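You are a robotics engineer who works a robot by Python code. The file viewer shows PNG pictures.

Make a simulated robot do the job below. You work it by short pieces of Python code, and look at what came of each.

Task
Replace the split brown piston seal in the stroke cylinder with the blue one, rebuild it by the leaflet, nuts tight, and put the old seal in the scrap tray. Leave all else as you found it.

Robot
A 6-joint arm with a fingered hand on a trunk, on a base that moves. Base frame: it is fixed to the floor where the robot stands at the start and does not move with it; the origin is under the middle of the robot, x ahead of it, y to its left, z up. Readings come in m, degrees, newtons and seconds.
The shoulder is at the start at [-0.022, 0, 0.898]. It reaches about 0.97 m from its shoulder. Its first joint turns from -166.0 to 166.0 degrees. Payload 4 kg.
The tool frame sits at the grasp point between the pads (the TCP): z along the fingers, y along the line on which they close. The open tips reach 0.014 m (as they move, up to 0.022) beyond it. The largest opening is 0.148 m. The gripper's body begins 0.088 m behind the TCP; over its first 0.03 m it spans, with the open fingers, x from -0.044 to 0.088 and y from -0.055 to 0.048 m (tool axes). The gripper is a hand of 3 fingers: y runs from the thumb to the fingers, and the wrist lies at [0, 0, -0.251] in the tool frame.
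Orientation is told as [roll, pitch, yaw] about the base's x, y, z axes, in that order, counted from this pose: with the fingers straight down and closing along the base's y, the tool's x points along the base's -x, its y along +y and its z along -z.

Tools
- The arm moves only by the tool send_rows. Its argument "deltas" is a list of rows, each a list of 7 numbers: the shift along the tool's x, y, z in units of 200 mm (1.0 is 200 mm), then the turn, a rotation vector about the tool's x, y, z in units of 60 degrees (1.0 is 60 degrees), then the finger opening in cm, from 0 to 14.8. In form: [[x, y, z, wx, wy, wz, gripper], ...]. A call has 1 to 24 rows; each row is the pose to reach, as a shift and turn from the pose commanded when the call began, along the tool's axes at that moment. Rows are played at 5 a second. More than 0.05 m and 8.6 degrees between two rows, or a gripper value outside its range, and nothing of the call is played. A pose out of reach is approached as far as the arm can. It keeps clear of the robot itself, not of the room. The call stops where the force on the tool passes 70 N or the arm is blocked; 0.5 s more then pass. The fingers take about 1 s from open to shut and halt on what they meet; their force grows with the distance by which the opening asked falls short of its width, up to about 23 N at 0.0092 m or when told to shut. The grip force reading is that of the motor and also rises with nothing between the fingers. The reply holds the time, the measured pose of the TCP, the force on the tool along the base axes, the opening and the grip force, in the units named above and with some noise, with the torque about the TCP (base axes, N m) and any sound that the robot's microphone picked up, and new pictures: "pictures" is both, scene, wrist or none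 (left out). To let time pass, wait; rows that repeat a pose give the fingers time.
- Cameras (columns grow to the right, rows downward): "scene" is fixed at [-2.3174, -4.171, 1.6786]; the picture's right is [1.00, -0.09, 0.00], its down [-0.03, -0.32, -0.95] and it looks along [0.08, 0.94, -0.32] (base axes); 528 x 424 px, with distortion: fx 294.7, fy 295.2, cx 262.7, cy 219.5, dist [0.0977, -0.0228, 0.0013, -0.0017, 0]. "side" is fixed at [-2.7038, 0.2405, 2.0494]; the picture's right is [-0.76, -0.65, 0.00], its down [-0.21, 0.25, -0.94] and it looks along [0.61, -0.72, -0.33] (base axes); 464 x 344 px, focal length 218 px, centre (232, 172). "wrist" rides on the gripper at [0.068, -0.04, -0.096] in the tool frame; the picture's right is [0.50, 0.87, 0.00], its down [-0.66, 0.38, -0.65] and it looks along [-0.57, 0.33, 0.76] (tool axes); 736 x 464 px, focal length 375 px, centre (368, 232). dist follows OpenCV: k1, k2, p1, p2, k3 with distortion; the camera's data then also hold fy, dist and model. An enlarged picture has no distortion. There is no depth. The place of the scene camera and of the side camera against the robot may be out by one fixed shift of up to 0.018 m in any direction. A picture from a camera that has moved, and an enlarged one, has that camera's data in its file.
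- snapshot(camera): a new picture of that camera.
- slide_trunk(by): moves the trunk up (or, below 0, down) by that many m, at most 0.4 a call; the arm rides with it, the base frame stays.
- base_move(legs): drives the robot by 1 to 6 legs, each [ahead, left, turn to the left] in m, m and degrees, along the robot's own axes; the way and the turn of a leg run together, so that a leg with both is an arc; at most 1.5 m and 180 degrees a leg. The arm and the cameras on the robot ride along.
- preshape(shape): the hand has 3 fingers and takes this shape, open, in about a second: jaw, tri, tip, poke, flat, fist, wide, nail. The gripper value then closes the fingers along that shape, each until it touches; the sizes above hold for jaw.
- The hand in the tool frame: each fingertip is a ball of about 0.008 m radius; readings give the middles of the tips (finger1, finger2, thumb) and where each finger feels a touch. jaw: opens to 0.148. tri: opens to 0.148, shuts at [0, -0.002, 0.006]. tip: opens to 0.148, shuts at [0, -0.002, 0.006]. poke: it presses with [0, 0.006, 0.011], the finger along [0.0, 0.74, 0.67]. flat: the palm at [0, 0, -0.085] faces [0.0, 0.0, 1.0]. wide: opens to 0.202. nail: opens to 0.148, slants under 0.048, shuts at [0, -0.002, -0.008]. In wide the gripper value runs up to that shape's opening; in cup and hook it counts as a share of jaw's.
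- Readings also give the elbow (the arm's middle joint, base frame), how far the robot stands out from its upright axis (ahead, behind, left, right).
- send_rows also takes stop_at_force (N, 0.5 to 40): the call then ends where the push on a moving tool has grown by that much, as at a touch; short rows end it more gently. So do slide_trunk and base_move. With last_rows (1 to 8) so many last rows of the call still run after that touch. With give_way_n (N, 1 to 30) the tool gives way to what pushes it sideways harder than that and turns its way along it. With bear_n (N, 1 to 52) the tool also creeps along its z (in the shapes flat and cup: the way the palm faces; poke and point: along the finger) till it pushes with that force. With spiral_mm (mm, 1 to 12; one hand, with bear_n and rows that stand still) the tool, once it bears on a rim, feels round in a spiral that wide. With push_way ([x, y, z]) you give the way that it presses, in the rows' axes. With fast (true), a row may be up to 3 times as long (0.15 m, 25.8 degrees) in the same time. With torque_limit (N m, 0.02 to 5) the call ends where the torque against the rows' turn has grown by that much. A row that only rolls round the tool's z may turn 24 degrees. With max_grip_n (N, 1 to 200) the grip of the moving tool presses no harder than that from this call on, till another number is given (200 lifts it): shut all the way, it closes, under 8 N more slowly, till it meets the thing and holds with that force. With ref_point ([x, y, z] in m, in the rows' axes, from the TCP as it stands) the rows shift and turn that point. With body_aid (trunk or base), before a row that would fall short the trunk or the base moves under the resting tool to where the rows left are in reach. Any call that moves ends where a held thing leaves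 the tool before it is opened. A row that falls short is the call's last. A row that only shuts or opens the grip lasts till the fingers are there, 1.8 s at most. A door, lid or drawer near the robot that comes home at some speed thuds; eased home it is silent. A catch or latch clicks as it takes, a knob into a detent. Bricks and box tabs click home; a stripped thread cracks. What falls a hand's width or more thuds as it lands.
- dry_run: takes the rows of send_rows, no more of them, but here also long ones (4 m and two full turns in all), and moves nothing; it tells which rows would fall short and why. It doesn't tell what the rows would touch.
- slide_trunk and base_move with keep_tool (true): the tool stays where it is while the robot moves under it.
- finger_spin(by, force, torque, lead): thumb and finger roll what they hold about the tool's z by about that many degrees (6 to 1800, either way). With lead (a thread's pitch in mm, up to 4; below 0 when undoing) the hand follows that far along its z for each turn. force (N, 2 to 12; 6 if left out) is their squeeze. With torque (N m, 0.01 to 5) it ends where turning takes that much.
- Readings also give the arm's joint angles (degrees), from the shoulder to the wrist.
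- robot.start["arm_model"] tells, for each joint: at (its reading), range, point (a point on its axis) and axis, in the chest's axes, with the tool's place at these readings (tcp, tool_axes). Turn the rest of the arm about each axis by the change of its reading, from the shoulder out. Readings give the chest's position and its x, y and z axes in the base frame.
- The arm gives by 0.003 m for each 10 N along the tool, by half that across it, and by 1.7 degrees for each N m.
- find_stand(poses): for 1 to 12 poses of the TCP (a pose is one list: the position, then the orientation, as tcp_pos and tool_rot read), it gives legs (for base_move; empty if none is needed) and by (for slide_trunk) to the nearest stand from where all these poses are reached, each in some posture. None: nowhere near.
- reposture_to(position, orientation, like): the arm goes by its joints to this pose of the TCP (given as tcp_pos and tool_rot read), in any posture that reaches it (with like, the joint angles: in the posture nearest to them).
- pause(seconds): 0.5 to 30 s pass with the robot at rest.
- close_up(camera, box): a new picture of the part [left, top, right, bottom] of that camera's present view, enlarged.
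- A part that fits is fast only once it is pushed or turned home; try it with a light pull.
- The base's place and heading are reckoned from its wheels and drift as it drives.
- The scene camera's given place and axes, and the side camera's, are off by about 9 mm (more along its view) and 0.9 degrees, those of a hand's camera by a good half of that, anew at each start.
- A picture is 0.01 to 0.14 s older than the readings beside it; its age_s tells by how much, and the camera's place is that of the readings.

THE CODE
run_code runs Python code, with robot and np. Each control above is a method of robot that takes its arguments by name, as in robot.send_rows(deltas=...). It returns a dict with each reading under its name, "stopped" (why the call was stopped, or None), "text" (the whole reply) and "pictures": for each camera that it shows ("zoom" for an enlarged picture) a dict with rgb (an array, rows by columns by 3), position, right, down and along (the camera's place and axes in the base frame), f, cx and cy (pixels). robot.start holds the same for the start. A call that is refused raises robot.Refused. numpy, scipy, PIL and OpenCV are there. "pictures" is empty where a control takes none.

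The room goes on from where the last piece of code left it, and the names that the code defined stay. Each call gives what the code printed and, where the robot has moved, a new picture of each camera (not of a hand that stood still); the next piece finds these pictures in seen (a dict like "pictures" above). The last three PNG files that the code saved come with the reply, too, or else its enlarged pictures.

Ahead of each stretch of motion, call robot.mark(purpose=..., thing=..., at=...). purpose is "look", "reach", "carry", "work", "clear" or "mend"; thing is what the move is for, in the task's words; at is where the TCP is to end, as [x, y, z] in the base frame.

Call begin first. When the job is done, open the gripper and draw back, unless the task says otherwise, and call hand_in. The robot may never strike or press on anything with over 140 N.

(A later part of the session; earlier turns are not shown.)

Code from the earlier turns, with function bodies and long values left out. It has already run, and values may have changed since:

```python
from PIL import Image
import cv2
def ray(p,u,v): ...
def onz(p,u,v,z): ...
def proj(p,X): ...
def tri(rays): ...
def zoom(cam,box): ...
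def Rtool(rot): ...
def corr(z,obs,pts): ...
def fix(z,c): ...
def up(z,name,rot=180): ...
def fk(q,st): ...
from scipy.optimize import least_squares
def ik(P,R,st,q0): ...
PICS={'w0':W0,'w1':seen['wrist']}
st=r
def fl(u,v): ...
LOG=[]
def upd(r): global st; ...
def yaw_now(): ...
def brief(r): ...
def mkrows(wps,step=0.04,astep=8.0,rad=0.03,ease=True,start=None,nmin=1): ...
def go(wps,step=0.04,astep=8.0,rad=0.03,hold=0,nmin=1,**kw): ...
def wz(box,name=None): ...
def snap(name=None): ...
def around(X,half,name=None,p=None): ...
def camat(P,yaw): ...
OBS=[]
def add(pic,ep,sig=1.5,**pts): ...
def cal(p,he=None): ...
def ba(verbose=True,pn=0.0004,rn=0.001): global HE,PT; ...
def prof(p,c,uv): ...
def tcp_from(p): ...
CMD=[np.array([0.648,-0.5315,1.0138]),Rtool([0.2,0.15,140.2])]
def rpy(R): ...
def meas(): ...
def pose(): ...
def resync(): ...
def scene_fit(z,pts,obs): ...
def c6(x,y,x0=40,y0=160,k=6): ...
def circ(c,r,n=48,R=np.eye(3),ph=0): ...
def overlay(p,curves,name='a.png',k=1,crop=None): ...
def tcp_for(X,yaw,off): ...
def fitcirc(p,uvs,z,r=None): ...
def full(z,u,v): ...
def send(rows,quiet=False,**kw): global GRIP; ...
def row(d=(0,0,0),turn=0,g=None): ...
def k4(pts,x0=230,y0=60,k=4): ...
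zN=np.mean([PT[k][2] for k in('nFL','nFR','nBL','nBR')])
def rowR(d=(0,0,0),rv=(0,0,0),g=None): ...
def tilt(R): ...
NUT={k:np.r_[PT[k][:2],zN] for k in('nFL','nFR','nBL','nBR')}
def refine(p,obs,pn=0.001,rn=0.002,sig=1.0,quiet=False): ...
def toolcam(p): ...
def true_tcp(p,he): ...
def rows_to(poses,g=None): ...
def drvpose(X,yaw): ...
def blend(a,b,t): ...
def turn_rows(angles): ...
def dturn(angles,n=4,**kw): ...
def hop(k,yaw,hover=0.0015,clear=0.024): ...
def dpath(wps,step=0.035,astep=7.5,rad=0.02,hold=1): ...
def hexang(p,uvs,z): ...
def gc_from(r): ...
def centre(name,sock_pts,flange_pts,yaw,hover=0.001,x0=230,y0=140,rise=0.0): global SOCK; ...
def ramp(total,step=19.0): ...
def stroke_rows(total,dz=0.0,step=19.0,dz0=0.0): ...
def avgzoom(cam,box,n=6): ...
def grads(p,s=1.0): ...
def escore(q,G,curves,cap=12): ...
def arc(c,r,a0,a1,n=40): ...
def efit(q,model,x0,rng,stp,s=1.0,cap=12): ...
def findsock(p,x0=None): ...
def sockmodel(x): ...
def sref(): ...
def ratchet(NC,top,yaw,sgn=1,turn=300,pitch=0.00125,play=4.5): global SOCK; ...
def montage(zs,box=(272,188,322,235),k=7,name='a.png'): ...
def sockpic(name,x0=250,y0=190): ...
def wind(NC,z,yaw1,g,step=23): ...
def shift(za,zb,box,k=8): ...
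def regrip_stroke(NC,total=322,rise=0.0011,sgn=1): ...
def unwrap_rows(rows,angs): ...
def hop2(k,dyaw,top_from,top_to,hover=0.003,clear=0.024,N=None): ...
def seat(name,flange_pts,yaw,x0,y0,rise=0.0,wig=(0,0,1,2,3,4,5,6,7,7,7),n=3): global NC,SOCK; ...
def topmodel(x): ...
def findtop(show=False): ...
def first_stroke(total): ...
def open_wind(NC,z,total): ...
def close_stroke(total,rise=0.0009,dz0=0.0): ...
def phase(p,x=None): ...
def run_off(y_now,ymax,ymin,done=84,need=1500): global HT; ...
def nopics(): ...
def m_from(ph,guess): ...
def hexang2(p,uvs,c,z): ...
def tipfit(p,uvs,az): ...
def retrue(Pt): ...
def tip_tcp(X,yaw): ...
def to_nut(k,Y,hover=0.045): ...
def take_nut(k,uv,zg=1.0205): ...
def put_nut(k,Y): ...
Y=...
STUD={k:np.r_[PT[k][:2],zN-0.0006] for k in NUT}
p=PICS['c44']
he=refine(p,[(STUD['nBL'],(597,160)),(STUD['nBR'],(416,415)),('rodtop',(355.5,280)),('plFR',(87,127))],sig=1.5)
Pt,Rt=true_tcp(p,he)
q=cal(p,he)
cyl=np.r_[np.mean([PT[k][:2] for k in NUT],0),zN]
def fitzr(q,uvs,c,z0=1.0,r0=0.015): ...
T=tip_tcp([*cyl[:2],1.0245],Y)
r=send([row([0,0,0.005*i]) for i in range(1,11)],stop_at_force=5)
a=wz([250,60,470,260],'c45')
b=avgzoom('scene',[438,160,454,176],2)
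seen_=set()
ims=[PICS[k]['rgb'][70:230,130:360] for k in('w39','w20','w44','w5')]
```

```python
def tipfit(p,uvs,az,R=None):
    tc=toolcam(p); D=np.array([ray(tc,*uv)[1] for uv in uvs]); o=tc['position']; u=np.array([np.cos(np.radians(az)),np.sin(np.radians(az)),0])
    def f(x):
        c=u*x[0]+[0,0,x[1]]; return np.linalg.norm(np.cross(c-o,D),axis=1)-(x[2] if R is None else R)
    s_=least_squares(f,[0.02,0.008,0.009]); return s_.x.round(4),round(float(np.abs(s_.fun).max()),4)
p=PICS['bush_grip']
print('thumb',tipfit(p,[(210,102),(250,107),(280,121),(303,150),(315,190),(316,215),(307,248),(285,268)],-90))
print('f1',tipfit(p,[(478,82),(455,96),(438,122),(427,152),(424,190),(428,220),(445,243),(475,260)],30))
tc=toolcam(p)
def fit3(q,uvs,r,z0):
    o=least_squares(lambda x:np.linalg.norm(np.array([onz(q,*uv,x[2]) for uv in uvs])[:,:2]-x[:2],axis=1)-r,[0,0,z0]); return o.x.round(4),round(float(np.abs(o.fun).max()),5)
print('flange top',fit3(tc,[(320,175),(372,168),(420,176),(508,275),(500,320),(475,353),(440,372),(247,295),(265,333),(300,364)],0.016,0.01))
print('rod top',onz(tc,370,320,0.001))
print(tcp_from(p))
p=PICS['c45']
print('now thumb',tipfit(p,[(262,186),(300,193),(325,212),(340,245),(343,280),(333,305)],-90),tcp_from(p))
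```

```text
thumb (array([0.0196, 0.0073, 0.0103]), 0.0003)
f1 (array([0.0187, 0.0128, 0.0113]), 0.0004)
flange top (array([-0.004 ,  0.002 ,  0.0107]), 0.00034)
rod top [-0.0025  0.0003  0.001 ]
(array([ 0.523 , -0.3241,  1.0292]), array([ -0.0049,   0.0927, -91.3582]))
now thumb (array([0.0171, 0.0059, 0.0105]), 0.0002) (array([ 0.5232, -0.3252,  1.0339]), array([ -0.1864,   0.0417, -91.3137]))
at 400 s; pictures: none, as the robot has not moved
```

```python
CMD[0][2]=1.0333
robot.mark(purpose='mend',thing='end cap with its bush',at=[0.5232,-0.326,0.996])
r=send([row([0,0,0.003],g=2.5),row([0,0,0.005],g=6),row([0,0,0.005],g=9.8)],max_grip_n=200,quiet=True)
r=go([([CMD[0][0],CMD[0][1],0.996],None,9.8)],step=0.015,hold=1); print(r['fingertips'])
p=snap('w46'); b=avgzoom('scene',[438,163,454,179],2); Image.fromarray(b['rgb']).save('b.png')
```

```text
time_s=402.3 tcp_pos=[0.5228, -0.3267, 0.9948] tool_rot=[-0.3, 0.1, -91.4] wrist_force=[1.1, 0.2, 0.3] wrist_torque=[0.0, 0.0, 0.01] width=0.0961 finger_force=0.1 joint angles=[7.1, 6.9, 0.0, 116.6, 1.6, 48.1, -6.5]
   >> joints allow a turn about the tool's z of: [170.0, -160.0]
   cmd [ 0.5232 -0.326   0.996 ] [  0.    0.  -91.5] meas-cmd mm [-0.4 -0.7 -1.2]
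[[0.0485, 0.0274, 0.0066], [-0.0489, 0.0279, 0.0058], [-0.0004, -0.0569, 0.006]]
at 402 s; pictures: scene, wrist, side, b.png
```

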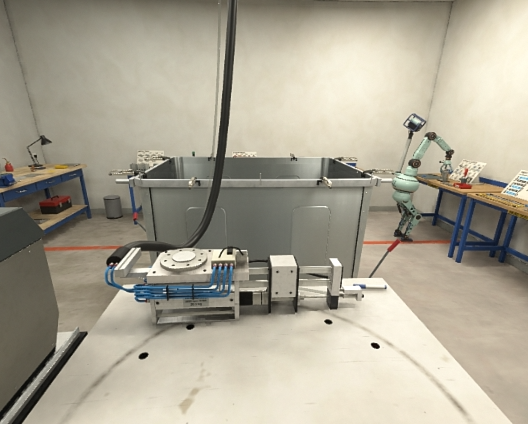

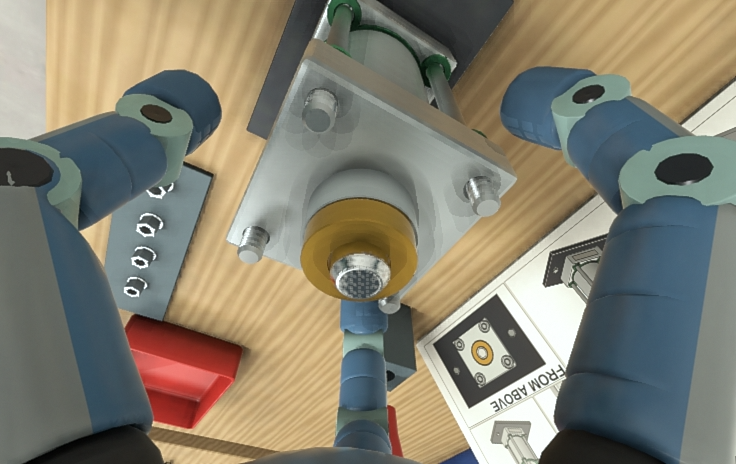

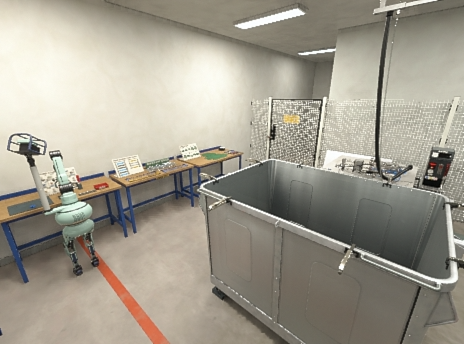

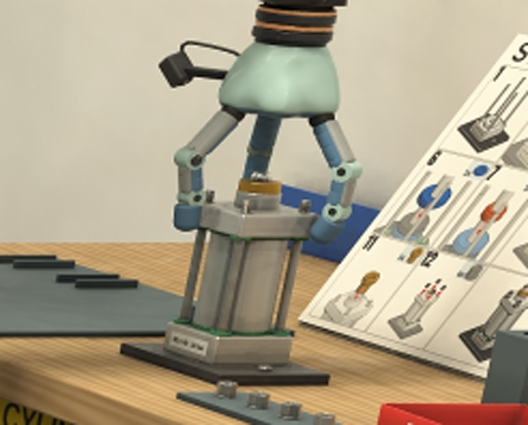

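```python
robot.mark(purpose='reach',thing='end cap with its bush',at=[0.5232,-0.326,0.996])
r=send([row(g=8.4),row(g=7.2),row(g=5.8),row(g=5.8)],max_grip_n=16); print(r['fingertips'])
p=snap('w47'); b=avgzoom('scene',[438,163,454,179],2); Image.fromarray(b['rgb'][140:290,150:370]).resize((880,600),Image.BICUBIC).save('b.png')
```

```text
time_s=403.9 tcp_pos=[0.5231, -0.3268, 0.9948] tool_rot=[-0.2, 0.1, -91.4] wrist_force=[1.2, -0.4, -0.2] wrist_torque=[0.01, 0.0, 0.01] width=0.0721 finger_force=16.1 joint angles=[7.1, 6.9, 0.0, 116.6, 1.6, 48.0, -6.5]
   >> mean force: [0.66, -0.01, 0.07] | touch: [[0.035, 0.022, 0.0058], [-0.0355, 0.0209, 0.0058], [-0.0004, -0.0362, 0.0046]] | joints allow a turn about the tool's z of: [170.0, -160.0]
   cmd [ 0.5232 -0.326   0.996 ] [  0.    0.  -91.5] meas-cmd mm [-0.1 -0.8 -1.2]
[[0.0398, 0.0226, 0.0062], [-0.0399, 0.0212, 0.0061], [-0.0005, -0.041, 0.0045]]
at 404 s; pictures: scene, wrist, side, b.png
```

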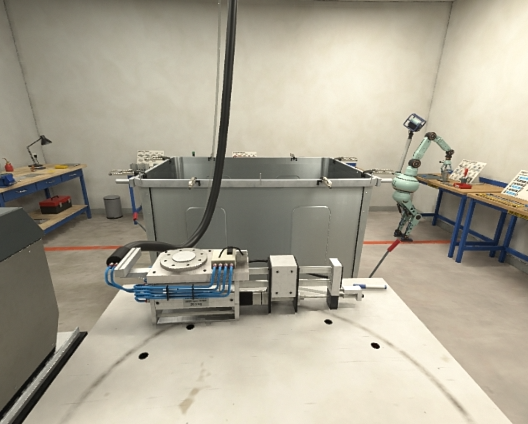

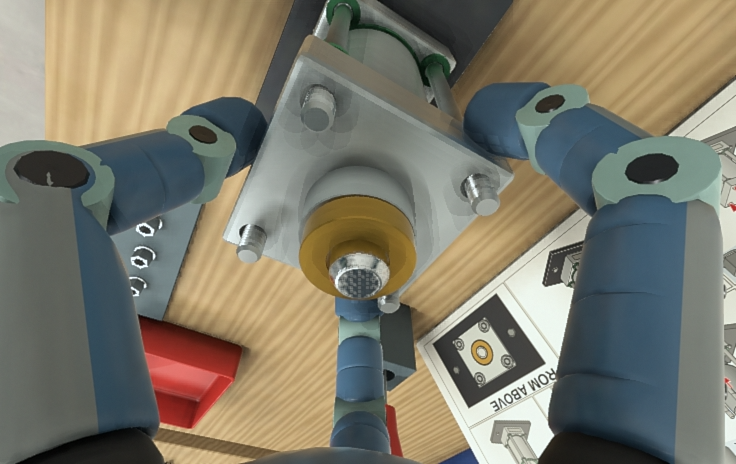

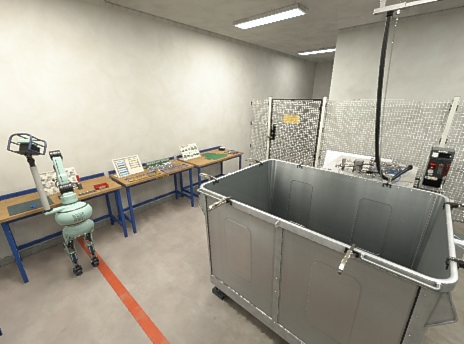

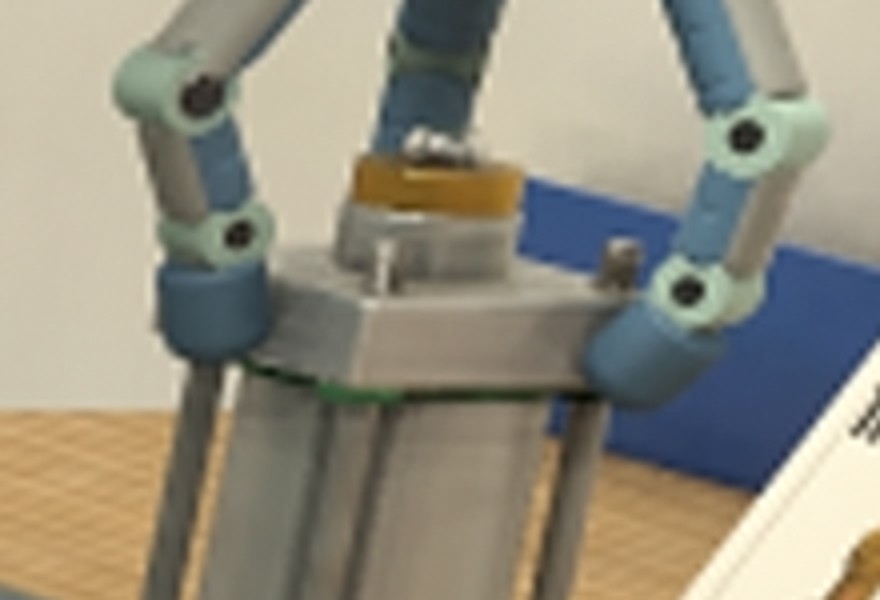

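```python
CAP_GRIP=(CMD[0].copy(),CMD[1].copy())
robot.mark(purpose='carry',thing='end cap with its bush',at=[0.44,-0.125,0.88])
r=send([row([0,0,0.004*i]) for i in range(1,18)]+[row([0,0,0.068])],stop_at_force=10); print(r['fingertips'])
p=snap('w48'); b=avgzoom('scene',[438,160,454,179],2); PICS['s48']=b; Image.fromarray(b['rgb'][100:380,150:380]).resize((805,980),Image.BICUBIC).save('b.png')
```

```text
time_s=407.9 tcp_pos=[0.5234, -0.3267, 1.0628] tool_rot=[-0.2, 0.1, -91.4] wrist_force=[0.0, -1.3, -3.2] wrist_torque=[0.03, -0.01, -0.01] width=0.0714 finger_force=15.7 joint angles=[7.3, 1.5, 0.0, 111.1, 1.4, 58.9, -6.4]
   >> touch: [[0.0352, 0.0216, 0.0063], [-0.0356, 0.0209, 0.0058], [0.0003, -0.036, 0.0054]] | joints allow a turn about the tool's z of: [170.0, -160.0]
   cmd [ 0.5232 -0.326   1.064 ] [  0.    0.  -91.5] meas-cmd mm [ 0.2 -0.7 -1.2]
[[0.0398, 0.0226, 0.0062], [-0.0399, 0.0212, 0.0061], [-0.0005, -0.041, 0.0045]]
at 408 s; pictures: scene, wrist, side, b.png
```

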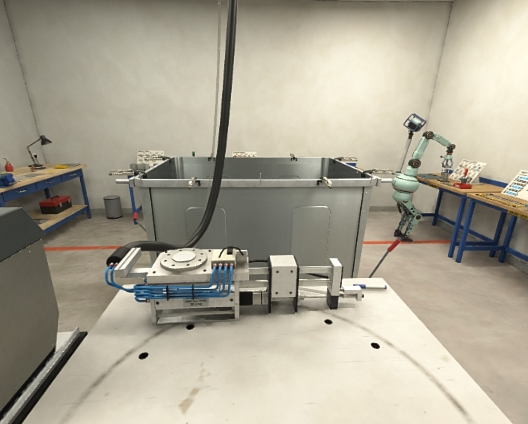

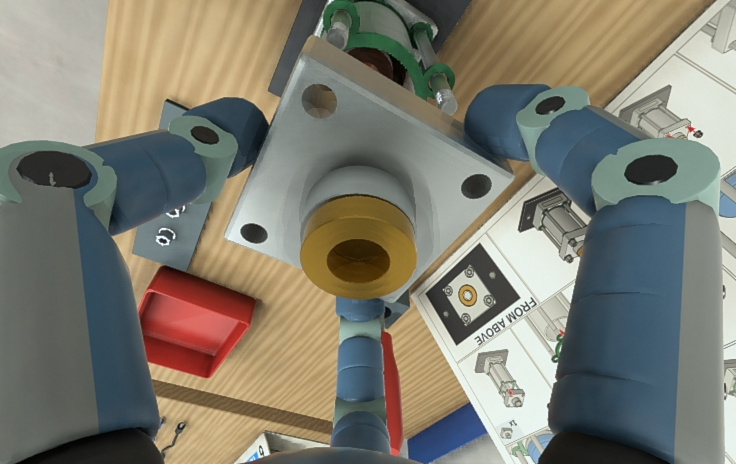

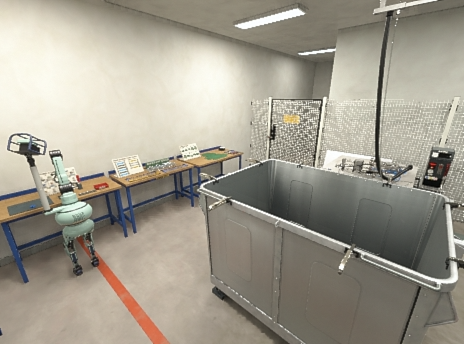

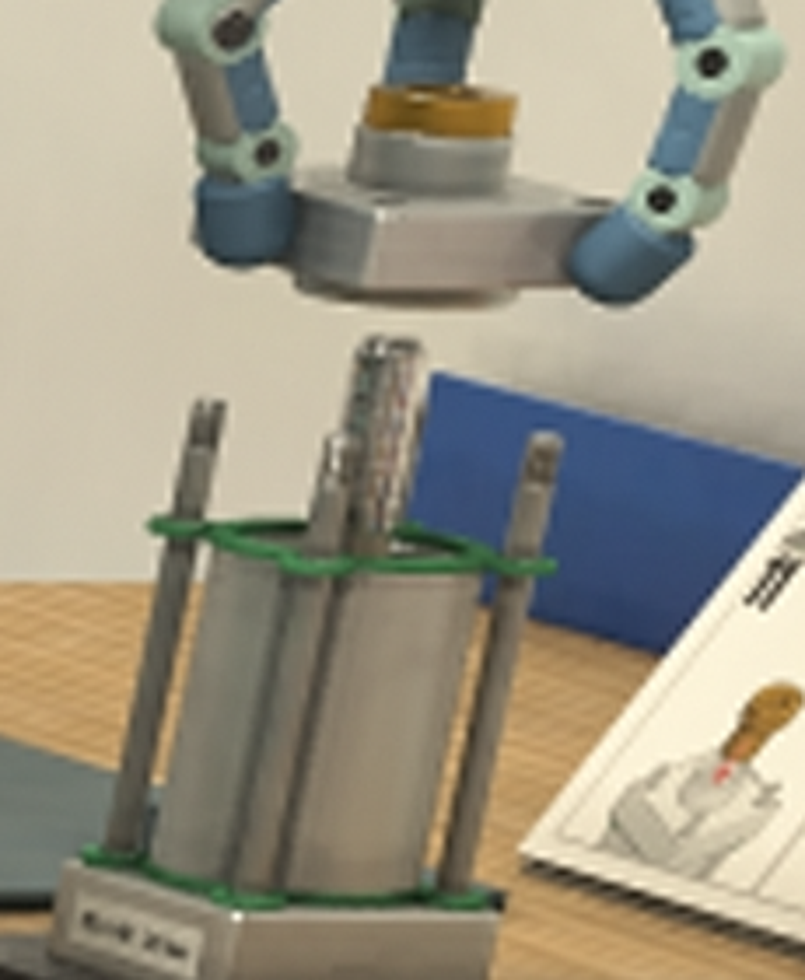

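```python
PICS['cap_held']=p
CAPXY=np.array([0.445,-0.125]); Y=268.5
T=np.r_[CAPXY,0.892]
r=go([([0.505,-0.27,1.07],Y),(T+[0.005,-0.015,0.13],Y),(T,Y)],step=0.035,rad=0.05,quiet=True)
r=send([row([0,0,-0.002*i]) for i in range(1,11)],stop_at_force=3.5)
p=snap('cap_down')
```

```text
time_s=412.0 tcp_pos=[0.4423, -0.1253, 0.8865] tool_rot=[-0.2, 0.1, -91.4] wrist_force=[0.0, 0.4, -1.5] wrist_torque=[0.02, 0.01, -0.01] width=0.0715 finger_force=15.6 joint angles=[-25.0, 15.1, 0.0, 130.2, -7.6, 27.1, 33.1]
   >> touch: [[0.0351, 0.0228, 0.0062], [-0.0349, 0.0223, 0.0056], [-0.0006, -0.0352, 0.0053]] | joints allow a turn about the tool's z of: [140.0, -200.0] | stopped in row 5: the force on the tool changed by as much as was asked; the commanded pose now lies on the row's line, as far along as the tool got
   STOPPED stopped in row 5: the force on the tool changed by as much as was asked; the commanded pose now lies on the row's line, as far along as the tool got
   cmd [ 0.445  -0.125   0.8865] [  0.    0.  -91.5] meas-cmd mm [-2.7 -0.3 -0. ]
at 412 s; pictures: scene, wrist, side
```

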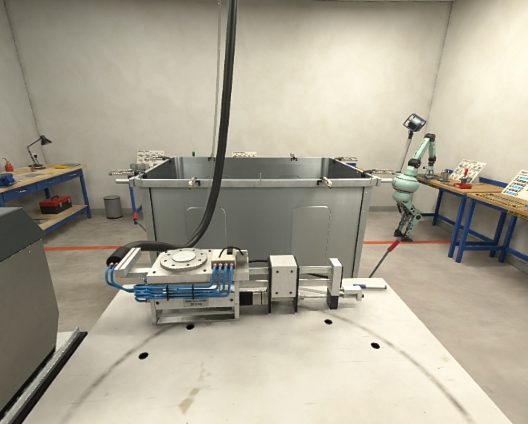

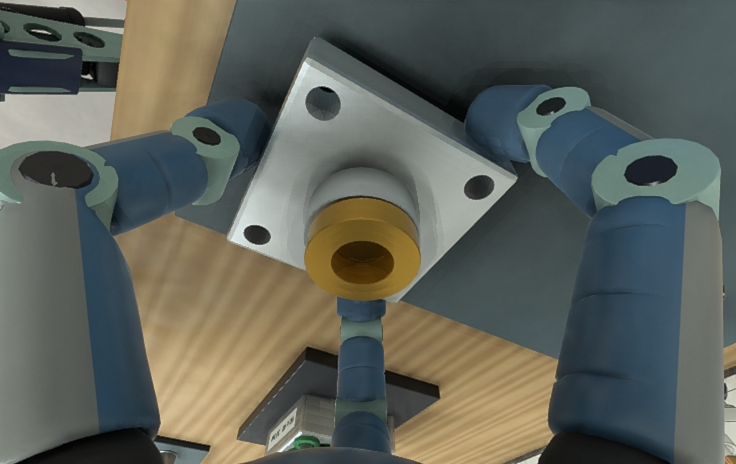

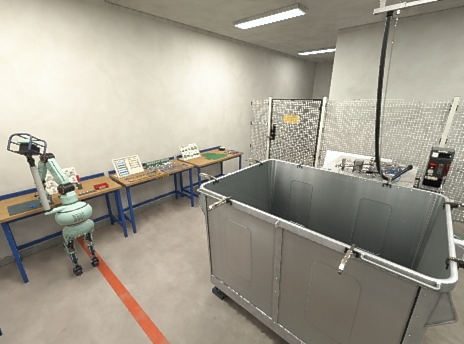

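```python
r=send([row([0,0,-0.001])]*3)
b=avgzoom('scene',[424,168,444,184],2); Image.fromarray(b['rgb']).save('b.png'); print(tcp_from(snap()))
```

```text
time_s=412.8 tcp_pos=[0.4423, -0.1253, 0.8864] tool_rot=[-0.3, 0.1, -91.4] wrist_force=[0.2, -0.2, -1.3] wrist_torque=[0.03, 0.1, 0.0] width=0.0713 finger_force=15.9 joint angles=[-25.0, 15.1, 0.0, 130.1, -7.6, 27.1, 33.1]
   >> mean force: [0.04, -0.24, -0.78] | touch: [[0.0349, 0.0231, 0.006], [-0.0352, 0.0222, 0.0056], [0.0002, -0.0333, 0.0049]] | joints allow a turn about the tool's z of: [140.0, -200.0]
   cmd [ 0.445  -0.125   0.8855] [  0.    0.  -91.5] meas-cmd mm [-2.7 -0.3  0.9]
(array([ 0.4453, -0.1238,  0.886 ]), array([ -0.2024,   0.1176, -91.2625]))
at 413 s; pictures: scene, wrist, side, b.png
```

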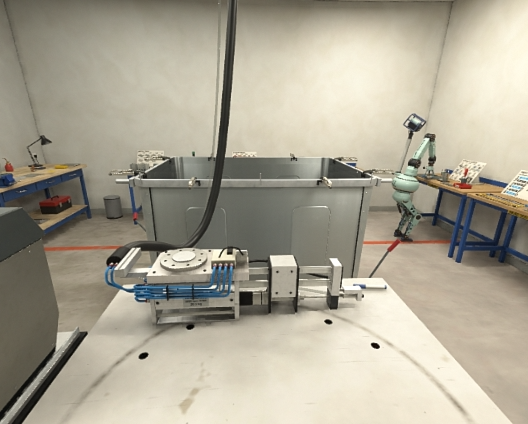

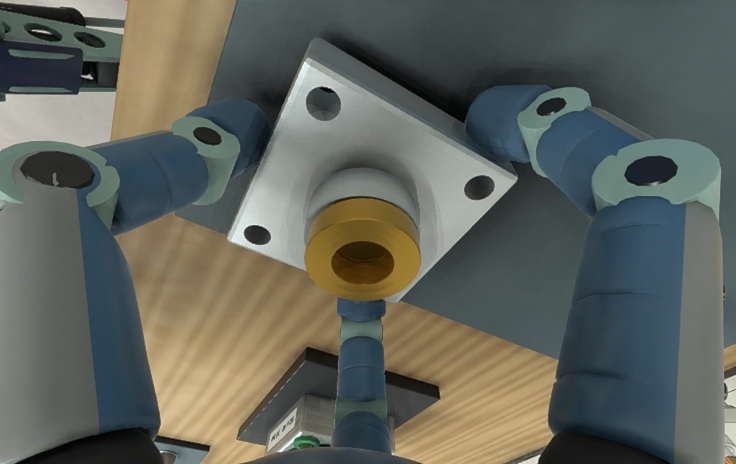

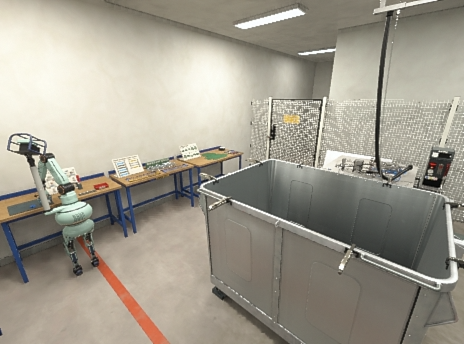

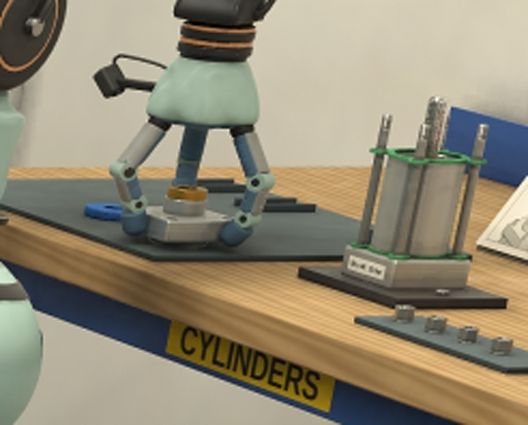

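```python
robot.mark(purpose='clear',thing='end cap with its bush',at=[0.445,-0.125,0.93])
r=send([row(g=9.6)],max_grip_n=200,quiet=True); snap('cap_free'); CAP_DOWN=CMD[0].copy()
T=np.r_[cyl[:2],1.06]
robot.mark(purpose='reach',thing='tube with its gasket',at=[cyl[0],cyl[1],0.975])
r=go([([0.445,-0.125,0.96],Y,9.6),([0.46,-0.17,1.07],Y,9.6),(T+[-0.01,0.025,0.012],Y,9),(T,Y,8.5)],step=0.035,rad=0.04,hold=1)
p=snap('w50'); a=wz([240,10,500,200],'c50'); Image.fromarray(a['rgb']).save('a.png')
```

```text
time_s=417.0 tcp_pos=[0.5229, -0.3271, 1.0595] tool_rot=[-0.3, 0.2, -91.4] wrist_force=[0.7, 0.6, 0.5] wrist_torque=[0.01, 0.01, 0.02] width=0.0839 finger_force=0.1 joint angles=[7.4, 1.7, 0.0, 111.4, 1.5, 58.5, -6.6]
   >> joints allow a turn about the tool's z of: [170.0, -160.0]
   cmd [ 0.5225 -0.3263  1.06  ] [  0.    0.  -91.5] meas-cmd mm [ 0.4 -0.8 -0.5]
at 417 s; pictures: scene, wrist, side, a.png
```

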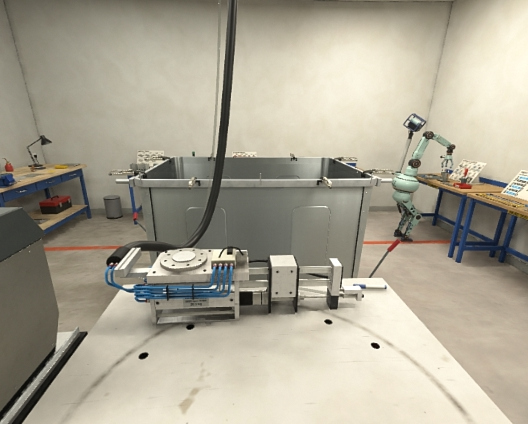

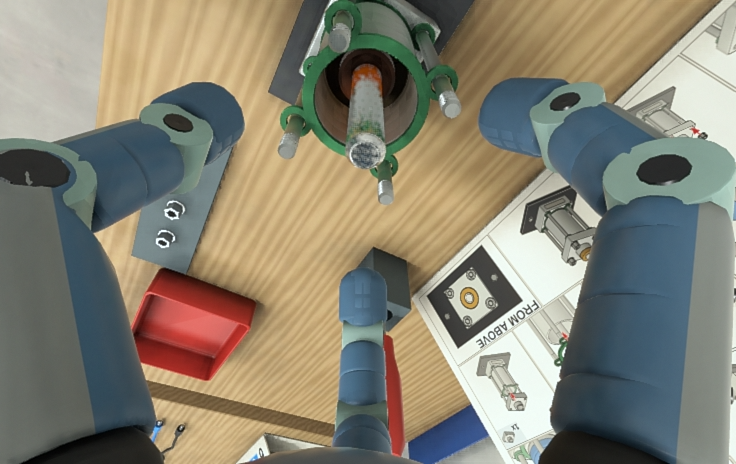

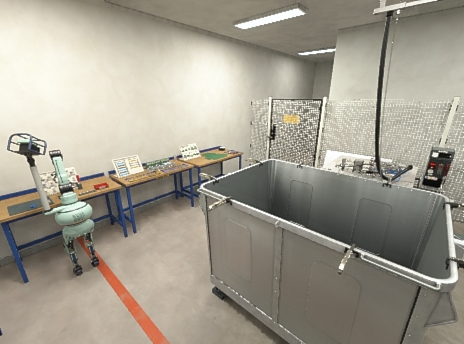

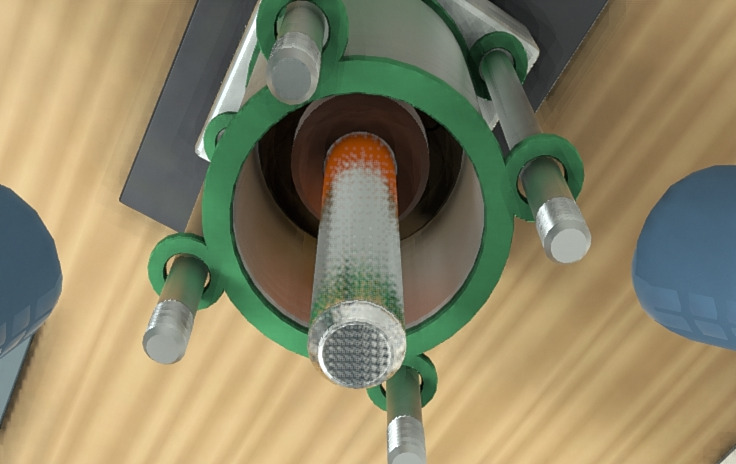

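```python
p=PICS['c50']; he=refine(p,[(STUD['nBL'],(568,245)),(STUD['nFL'],(292,78)),(STUD['nFR'],(163,347))],sig=1.5)
Pt,Rt=true_tcp(p,he); print(Pt,rpy(Rt),CMD[0]); q=cal(p,he)
inner=[(233,222),(245,165),(285,115),(345,93),(410,104),(460,145),(484,215),(470,275),(430,320),(290,322),(248,272)]
outer=[(202,215),(215,150),(400,63),(455,92),(495,140),(507,260),(470,320),(250,322)]
for z in(0.979,0.9805,0.982): print(z,fitcirc(q,inner,z),fitcirc(q,outer,z))
print('ears',[fitcirc(q,e,0.9805)[0] for e in([(149,265),(160,240),(185,233),(165,297),(205,306)],[(510,152),(545,134),(575,148),(584,178),(575,198)])])
print('rod top',onz(q,356,353,1.0274),'rod r',fitcirc(q,[(307,348),(407,345),(356,387),(320,374),(393,372)],1.0255))
e3=cal(PICS['e3']); print('blue',fitcirc(e3,[(162,237),(175,215),(205,207),(250,216),(280,238),(290,262),(275,283),(240,290),(195,280),(170,260)],0.8695),fitcirc(e3,[(201,248),(215,237),(240,243),(248,256),(235,266),(212,262)],0.8695))
z=wz([310,30,430,150],'d50'); im=(np.clip((z['rgb']/255.)**0.5*1.1,0,1)*255).astype(np.uint8); Image.fromarray(im).save('a.png')
p=PICS['w39']; Image.fromarray(p['rgb'][105:190,615:715]).resize((800,680),Image.BICUBIC).save('b.png')
```

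```text
refine [-0.0006 -0.0001 -0.0006  0.0001 -0.     -0.0004] [ 0.2  0.3 -0.8 -0.6  0.6  0.3]
[ 0.5224 -0.3263  1.0603] [ -0.3456   0.1205 -91.2927] [ 0.5225 -0.3263  1.06  ]
0.979 (array([ 0.5219, -0.3254,  0.0248]), 0.0003330536176232475) (array([ 0.5218, -0.3255,  0.0307]), 0.0001148716250030414)
0.9805 (array([ 0.5216, -0.3248,  0.0246]), 0.0003302414068050326) (array([ 0.5216, -0.325 ,  0.0304]), 0.00011390168138810872)
0.982 (array([ 0.5213, -0.3243,  0.0244]), 0.0003274291959503607) (array([ 0.5213, -0.3245,  0.0302]), 0.00011293173775997478)
ears [array([ 0.4955, -0.3491,  0.008 ]), array([ 0.5474, -0.2999,  0.008 ])]
rod top [ 0.5223 -0.326   1.0274] rod r (array([ 0.522 , -0.3254,  0.008 ]), 0.0001351891985300075)
blue (array([ 0.4585, -0.0021,  0.025 ]), 0.0009876795545425074) (array([ 0.4584, -0.0009,  0.0091]), 0.0003149672444524385)
at 417 s; pictures: a.png, b.png
```

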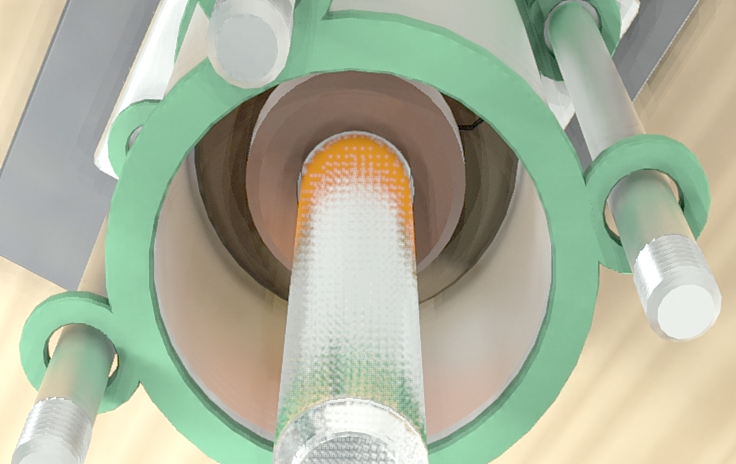

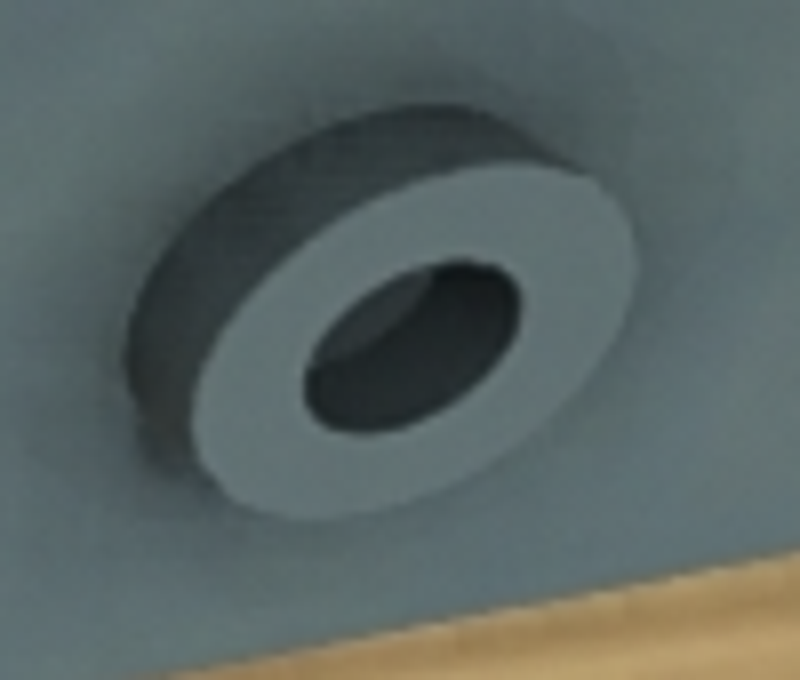

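```python
add(PICS['w39'],1,0.5,ring=(666.06,147.9))
Image.fromarray(PICS['w23']['rgb'][235:290,380:435]).resize((550,550),Image.BICUBIC).save('a.png')
def bluefit(p,c,z):
    q=cal(p); rgb=p['rgb'].astype(int); m=((rgb[...,2]>rgb[...,0]+70)&(rgb[...,2]>120)).astype(np.uint8)
    u,v=proj(q,c); n,lab=cv2.connectedComponents(m); ys,xs=np.nonzero(m); i=np.argmin((xs-u)**2+(ys-v)**2); m=(lab==lab[ys[i],xs[i]]).astype(np.uint8)
    cs=max(cv2.findContours(m,cv2.RETR_EXTERNAL,cv2.CHAIN_APPROX_NONE)[0],key=len)[:,0]
    X=np.array([onz(q,*uv,z) for uv in cs]); d=(np.array(c)-q['position'])[:2]; d/=np.linalg.norm(d); t=X[:,:2]@np.array([-d[1],d[0]])
    return round(t.max()-t.min(),4)
print(bluefit(PICS['e3'],[0.4584,-0.002,0.868],0.867))
```

```text
0.0489
at 417 s; pictures: a.png
```

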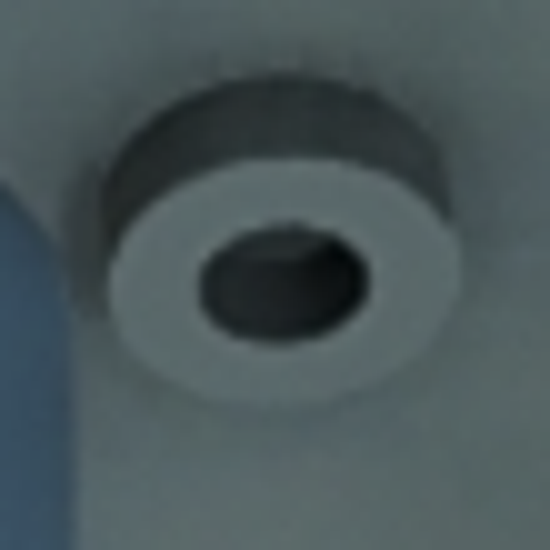

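```python
add(PICS['w23'],1,0.5,ring=c6(284,284,380,235,10))
add(PICS['c23'],1,2,nBR=(367.5,243))
OBS.pop()
X,e=tri([ray(cal(o[1]),*o[2]) for o in OBS if o[0]=='ring' and o[3]==1]); print(X,e); RING=X
q=cal(PICS['w39']); print(fitcirc(q,k4([(305,385),(345,310),(430,264),(500,270),(520,305),(480,385),(380,433),(325,425)],615,105,8),RING[2]),fitcirc(q,k4([(192,415),(260,280),(400,182),(540,160),(635,250),(570,410),(400,505),(260,510)],615,105,8),RING[2]))
retrue(Pt)
RODXY=np.array([0.5223,-0.326]); T=tip_tcp([*RODXY,1.023],Y)
robot.mark(purpose='reach',thing='piston rod',at=list(T))
r=go([(T+[0,0,0.022],Y,3.6),(T,Y,3.0)],step=0.012,rad=0.003,hold=1,quiet=True); print(r['wrist_force'])
r=send([row(g=0.0)]*2); print(r['fingertips'])
robot.mark(purpose='carry',thing='piston rod with its seals',at=[RING[0],RING[1],1.0])
r=send([row([0,0,0.004*i]) for i in range(1,13)],stop_at_force=10)
p=snap('w51'); b=avgzoom('scene',[438,160,454,179],2); Image.fromarray(b['rgb'][100:380,150:380]).resize((690,840),Image.BICUBIC).save('b.png')
```

```text
[ 0.6361 -0.1401  0.8759] [0.0005, 0.0007, 0.0007]
(array([ 0.6363, -0.1393,  0.0097]), 0.00016844112964056052) (array([ 0.6361, -0.1392,  0.0201]), 0.0008009246696705392)
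[0.0, 0.3, 0.5]
time_s=420.6 tcp_pos=[0.5223, -0.3262, 1.0212] tool_rot=[-0.2, 0.1, -91.4] wrist_force=[-0.6, -0.3, -0.6] wrist_torque=[-0.03, -0.01, 0.0] width=0.0118 finger_force=23.5 joint angles=[7.2, 4.5, 0.0, 114.7, 1.5, 52.2, -6.4]
   >> mean force: [0.08, -0.13, 0.19] | touch: [[0.0073, 0.0032, 0.0048], [-0.0066, 0.0032, 0.0049], [0.001, -0.0079, 0.0051]] | joints allow a turn about the tool's z of: [170.0, -160.0]
   cmd [ 0.523  -0.3256  1.023 ] [  0.    0.  -91.5] meas-cmd mm [-0.7 -0.6 -1.8]
[[0.0116, 0.007, 0.0058], [-0.0113, 0.0069, 0.0051], [0.0004, -0.012, 0.0055]]
time_s=424.1 tcp_pos=[0.5235, -0.3262, 1.0706] tool_rot=[-0.3, 0.1, -91.4] wrist_force=[0.2, -0.1, -3.0] wrist_torque=[0.0, -0.04, 0.0] width=0.0118 finger_force=23.0 joint angles=[7.2, 1.1, 0.0, 110.3, 1.4, 60.1, -6.3]
   >> touch: [[0.0062, 0.0039, 0.005], [-0.0077, 0.0046, 0.0048], [0.0005, -0.0077, 0.0043]] | joints allow a turn about the tool's z of: [170.0, -160.0]
   cmd [ 0.523  -0.3256  1.071 ] [  0.    0.  -91.5] meas-cmd mm [ 0.5 -0.6 -0.4]
at 424 s; pictures: scene, wrist, side, b.png
```

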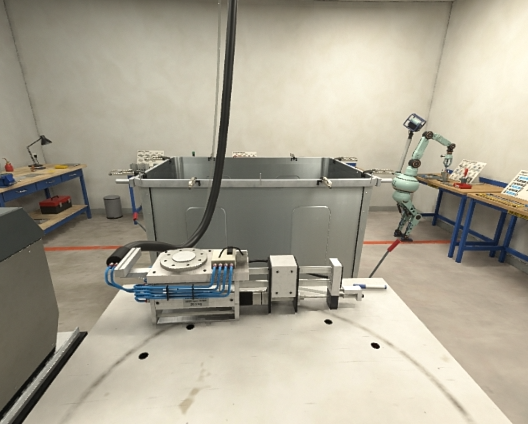

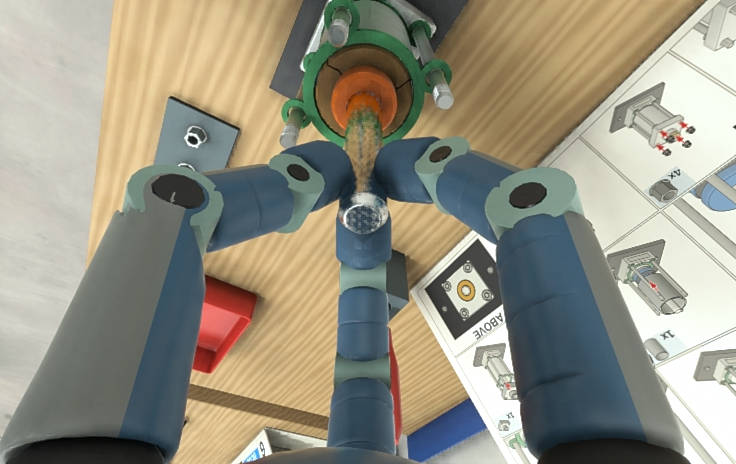

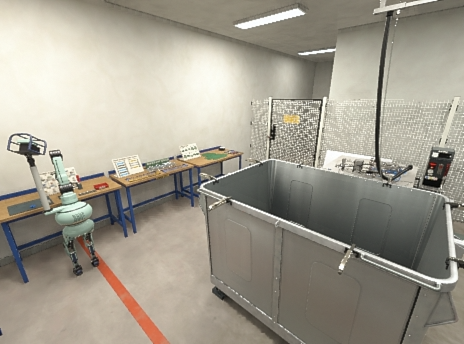

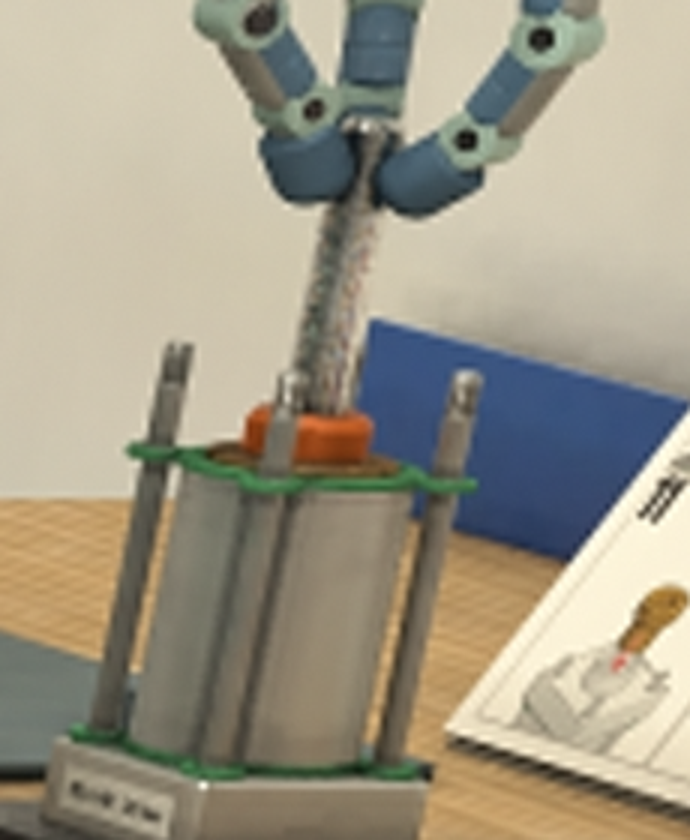

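```python
ROD_GRIP=CMD[0]-[0,0,0.048]
r=send([row([0,0,0.004*i]) for i in range(1,11)],stop_at_force=6,quiet=True); print(r['stopped'],r['wrist_force'])
b=avgzoom('scene',[438,160,454,179],2); Image.fromarray(b['rgb'][60:380,150:380]).resize((690,960),Image.BICUBIC).save('a.png')
a=wz([270,0,470,150],'c52'); Image.fromarray(a['rgb']).save('b.png')
```

```text
None [0.2, -0.2, -3.4]
at 427 s; pictures: scene, wrist, side, a.png, b.png
```

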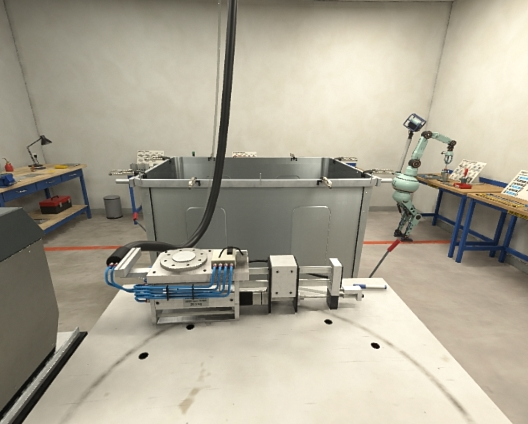

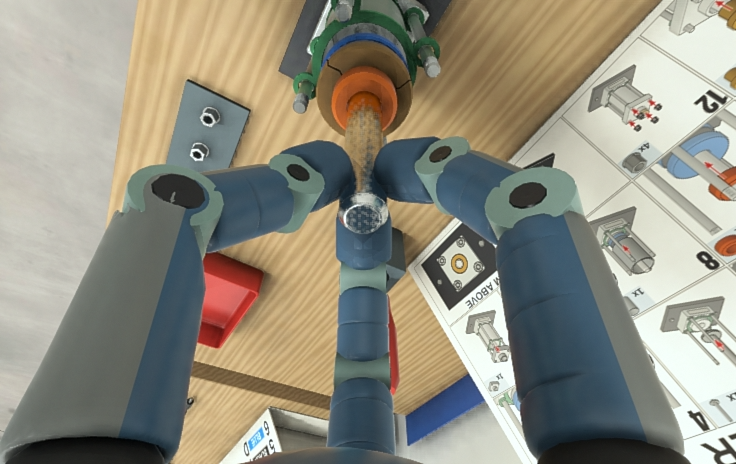

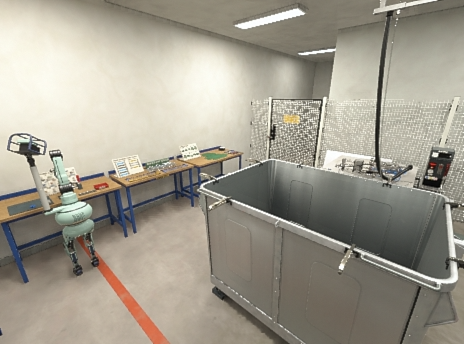

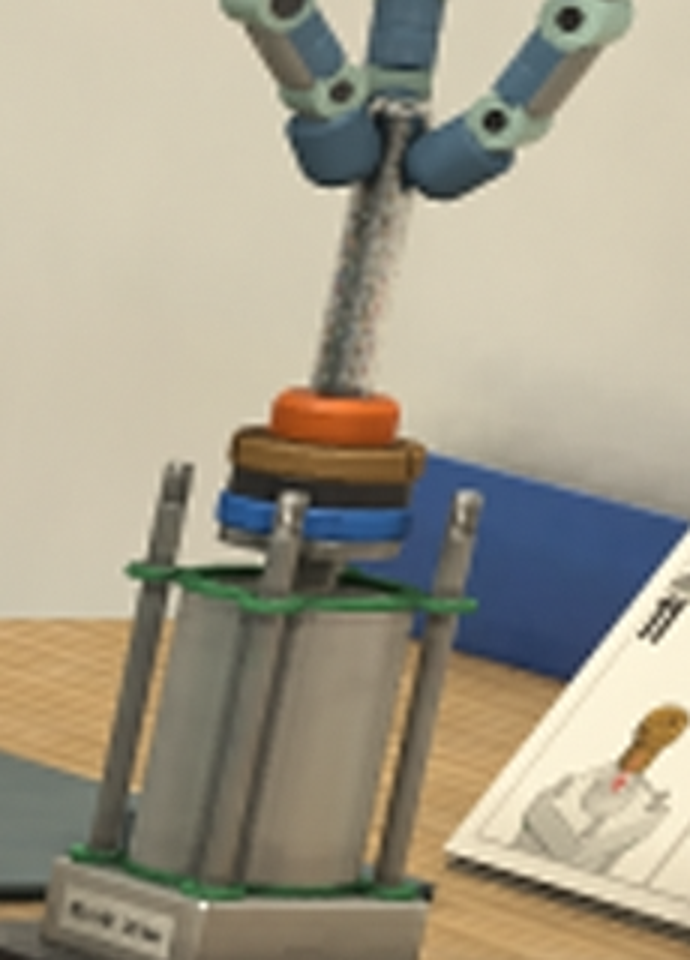

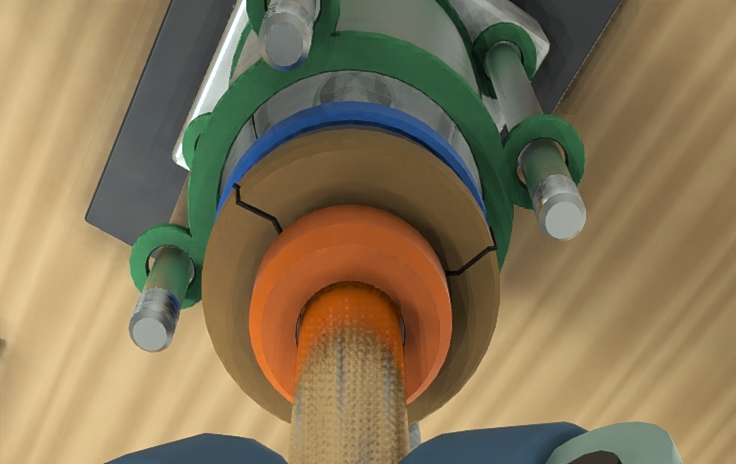

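```python
PICS['rod_out']=PICS['c52']
P=CMD[0].copy(); T=tip_tcp([*RING[:2],1.03],Y)
r=go([(P+[0,0,0.062],Y),(P+[0.045,0.075,0.062],Y),(T+[0,0,0.07],Y),(T,Y)],step=0.025,rad=0.015,hold=2)
a=wz([280,0,450,150],'c53'); Image.fromarray(a['rgb']).save('b.png')
b=avgzoom('scene',[432,160,448,179],2); PICS['s53']=b; Image.fromarray(b['rgb']).save('a.png')
c=avgzoom('side',[30,175,70,205],2); PICS['t53']=c; Image.fromarray(c['rgb']).save('c.png')
```

```text
time_s=430.2 tcp_pos=[0.6366, -0.1403, 1.0289] tool_rot=[-0.2, 0.1, -91.4] wrist_force=[0.4, 0.5, -3.8] wrist_torque=[0.01, 0.03, 0.01] width=0.0118 finger_force=23.2 joint angles=[-15.5, 22.0, 0.0, 86.4, -2.4, 63.3, 18.0]
   >> mean force: [-0.07, 0.0, -3.45] | touch: [[0.0071, 0.0049, 0.0048], [-0.0068, 0.0033, 0.0048], [-0.0005, -0.0072, 0.0044]] | joints allow a turn about the tool's z of: [150.0, -190.0]
   cmd [ 0.6368 -0.1398  1.03  ] [  0.    0.  -91.5] meas-cmd mm [-0.2 -0.5 -1.1]
at 430 s; pictures: scene, wrist, side, b.png, a.png, c.png
```

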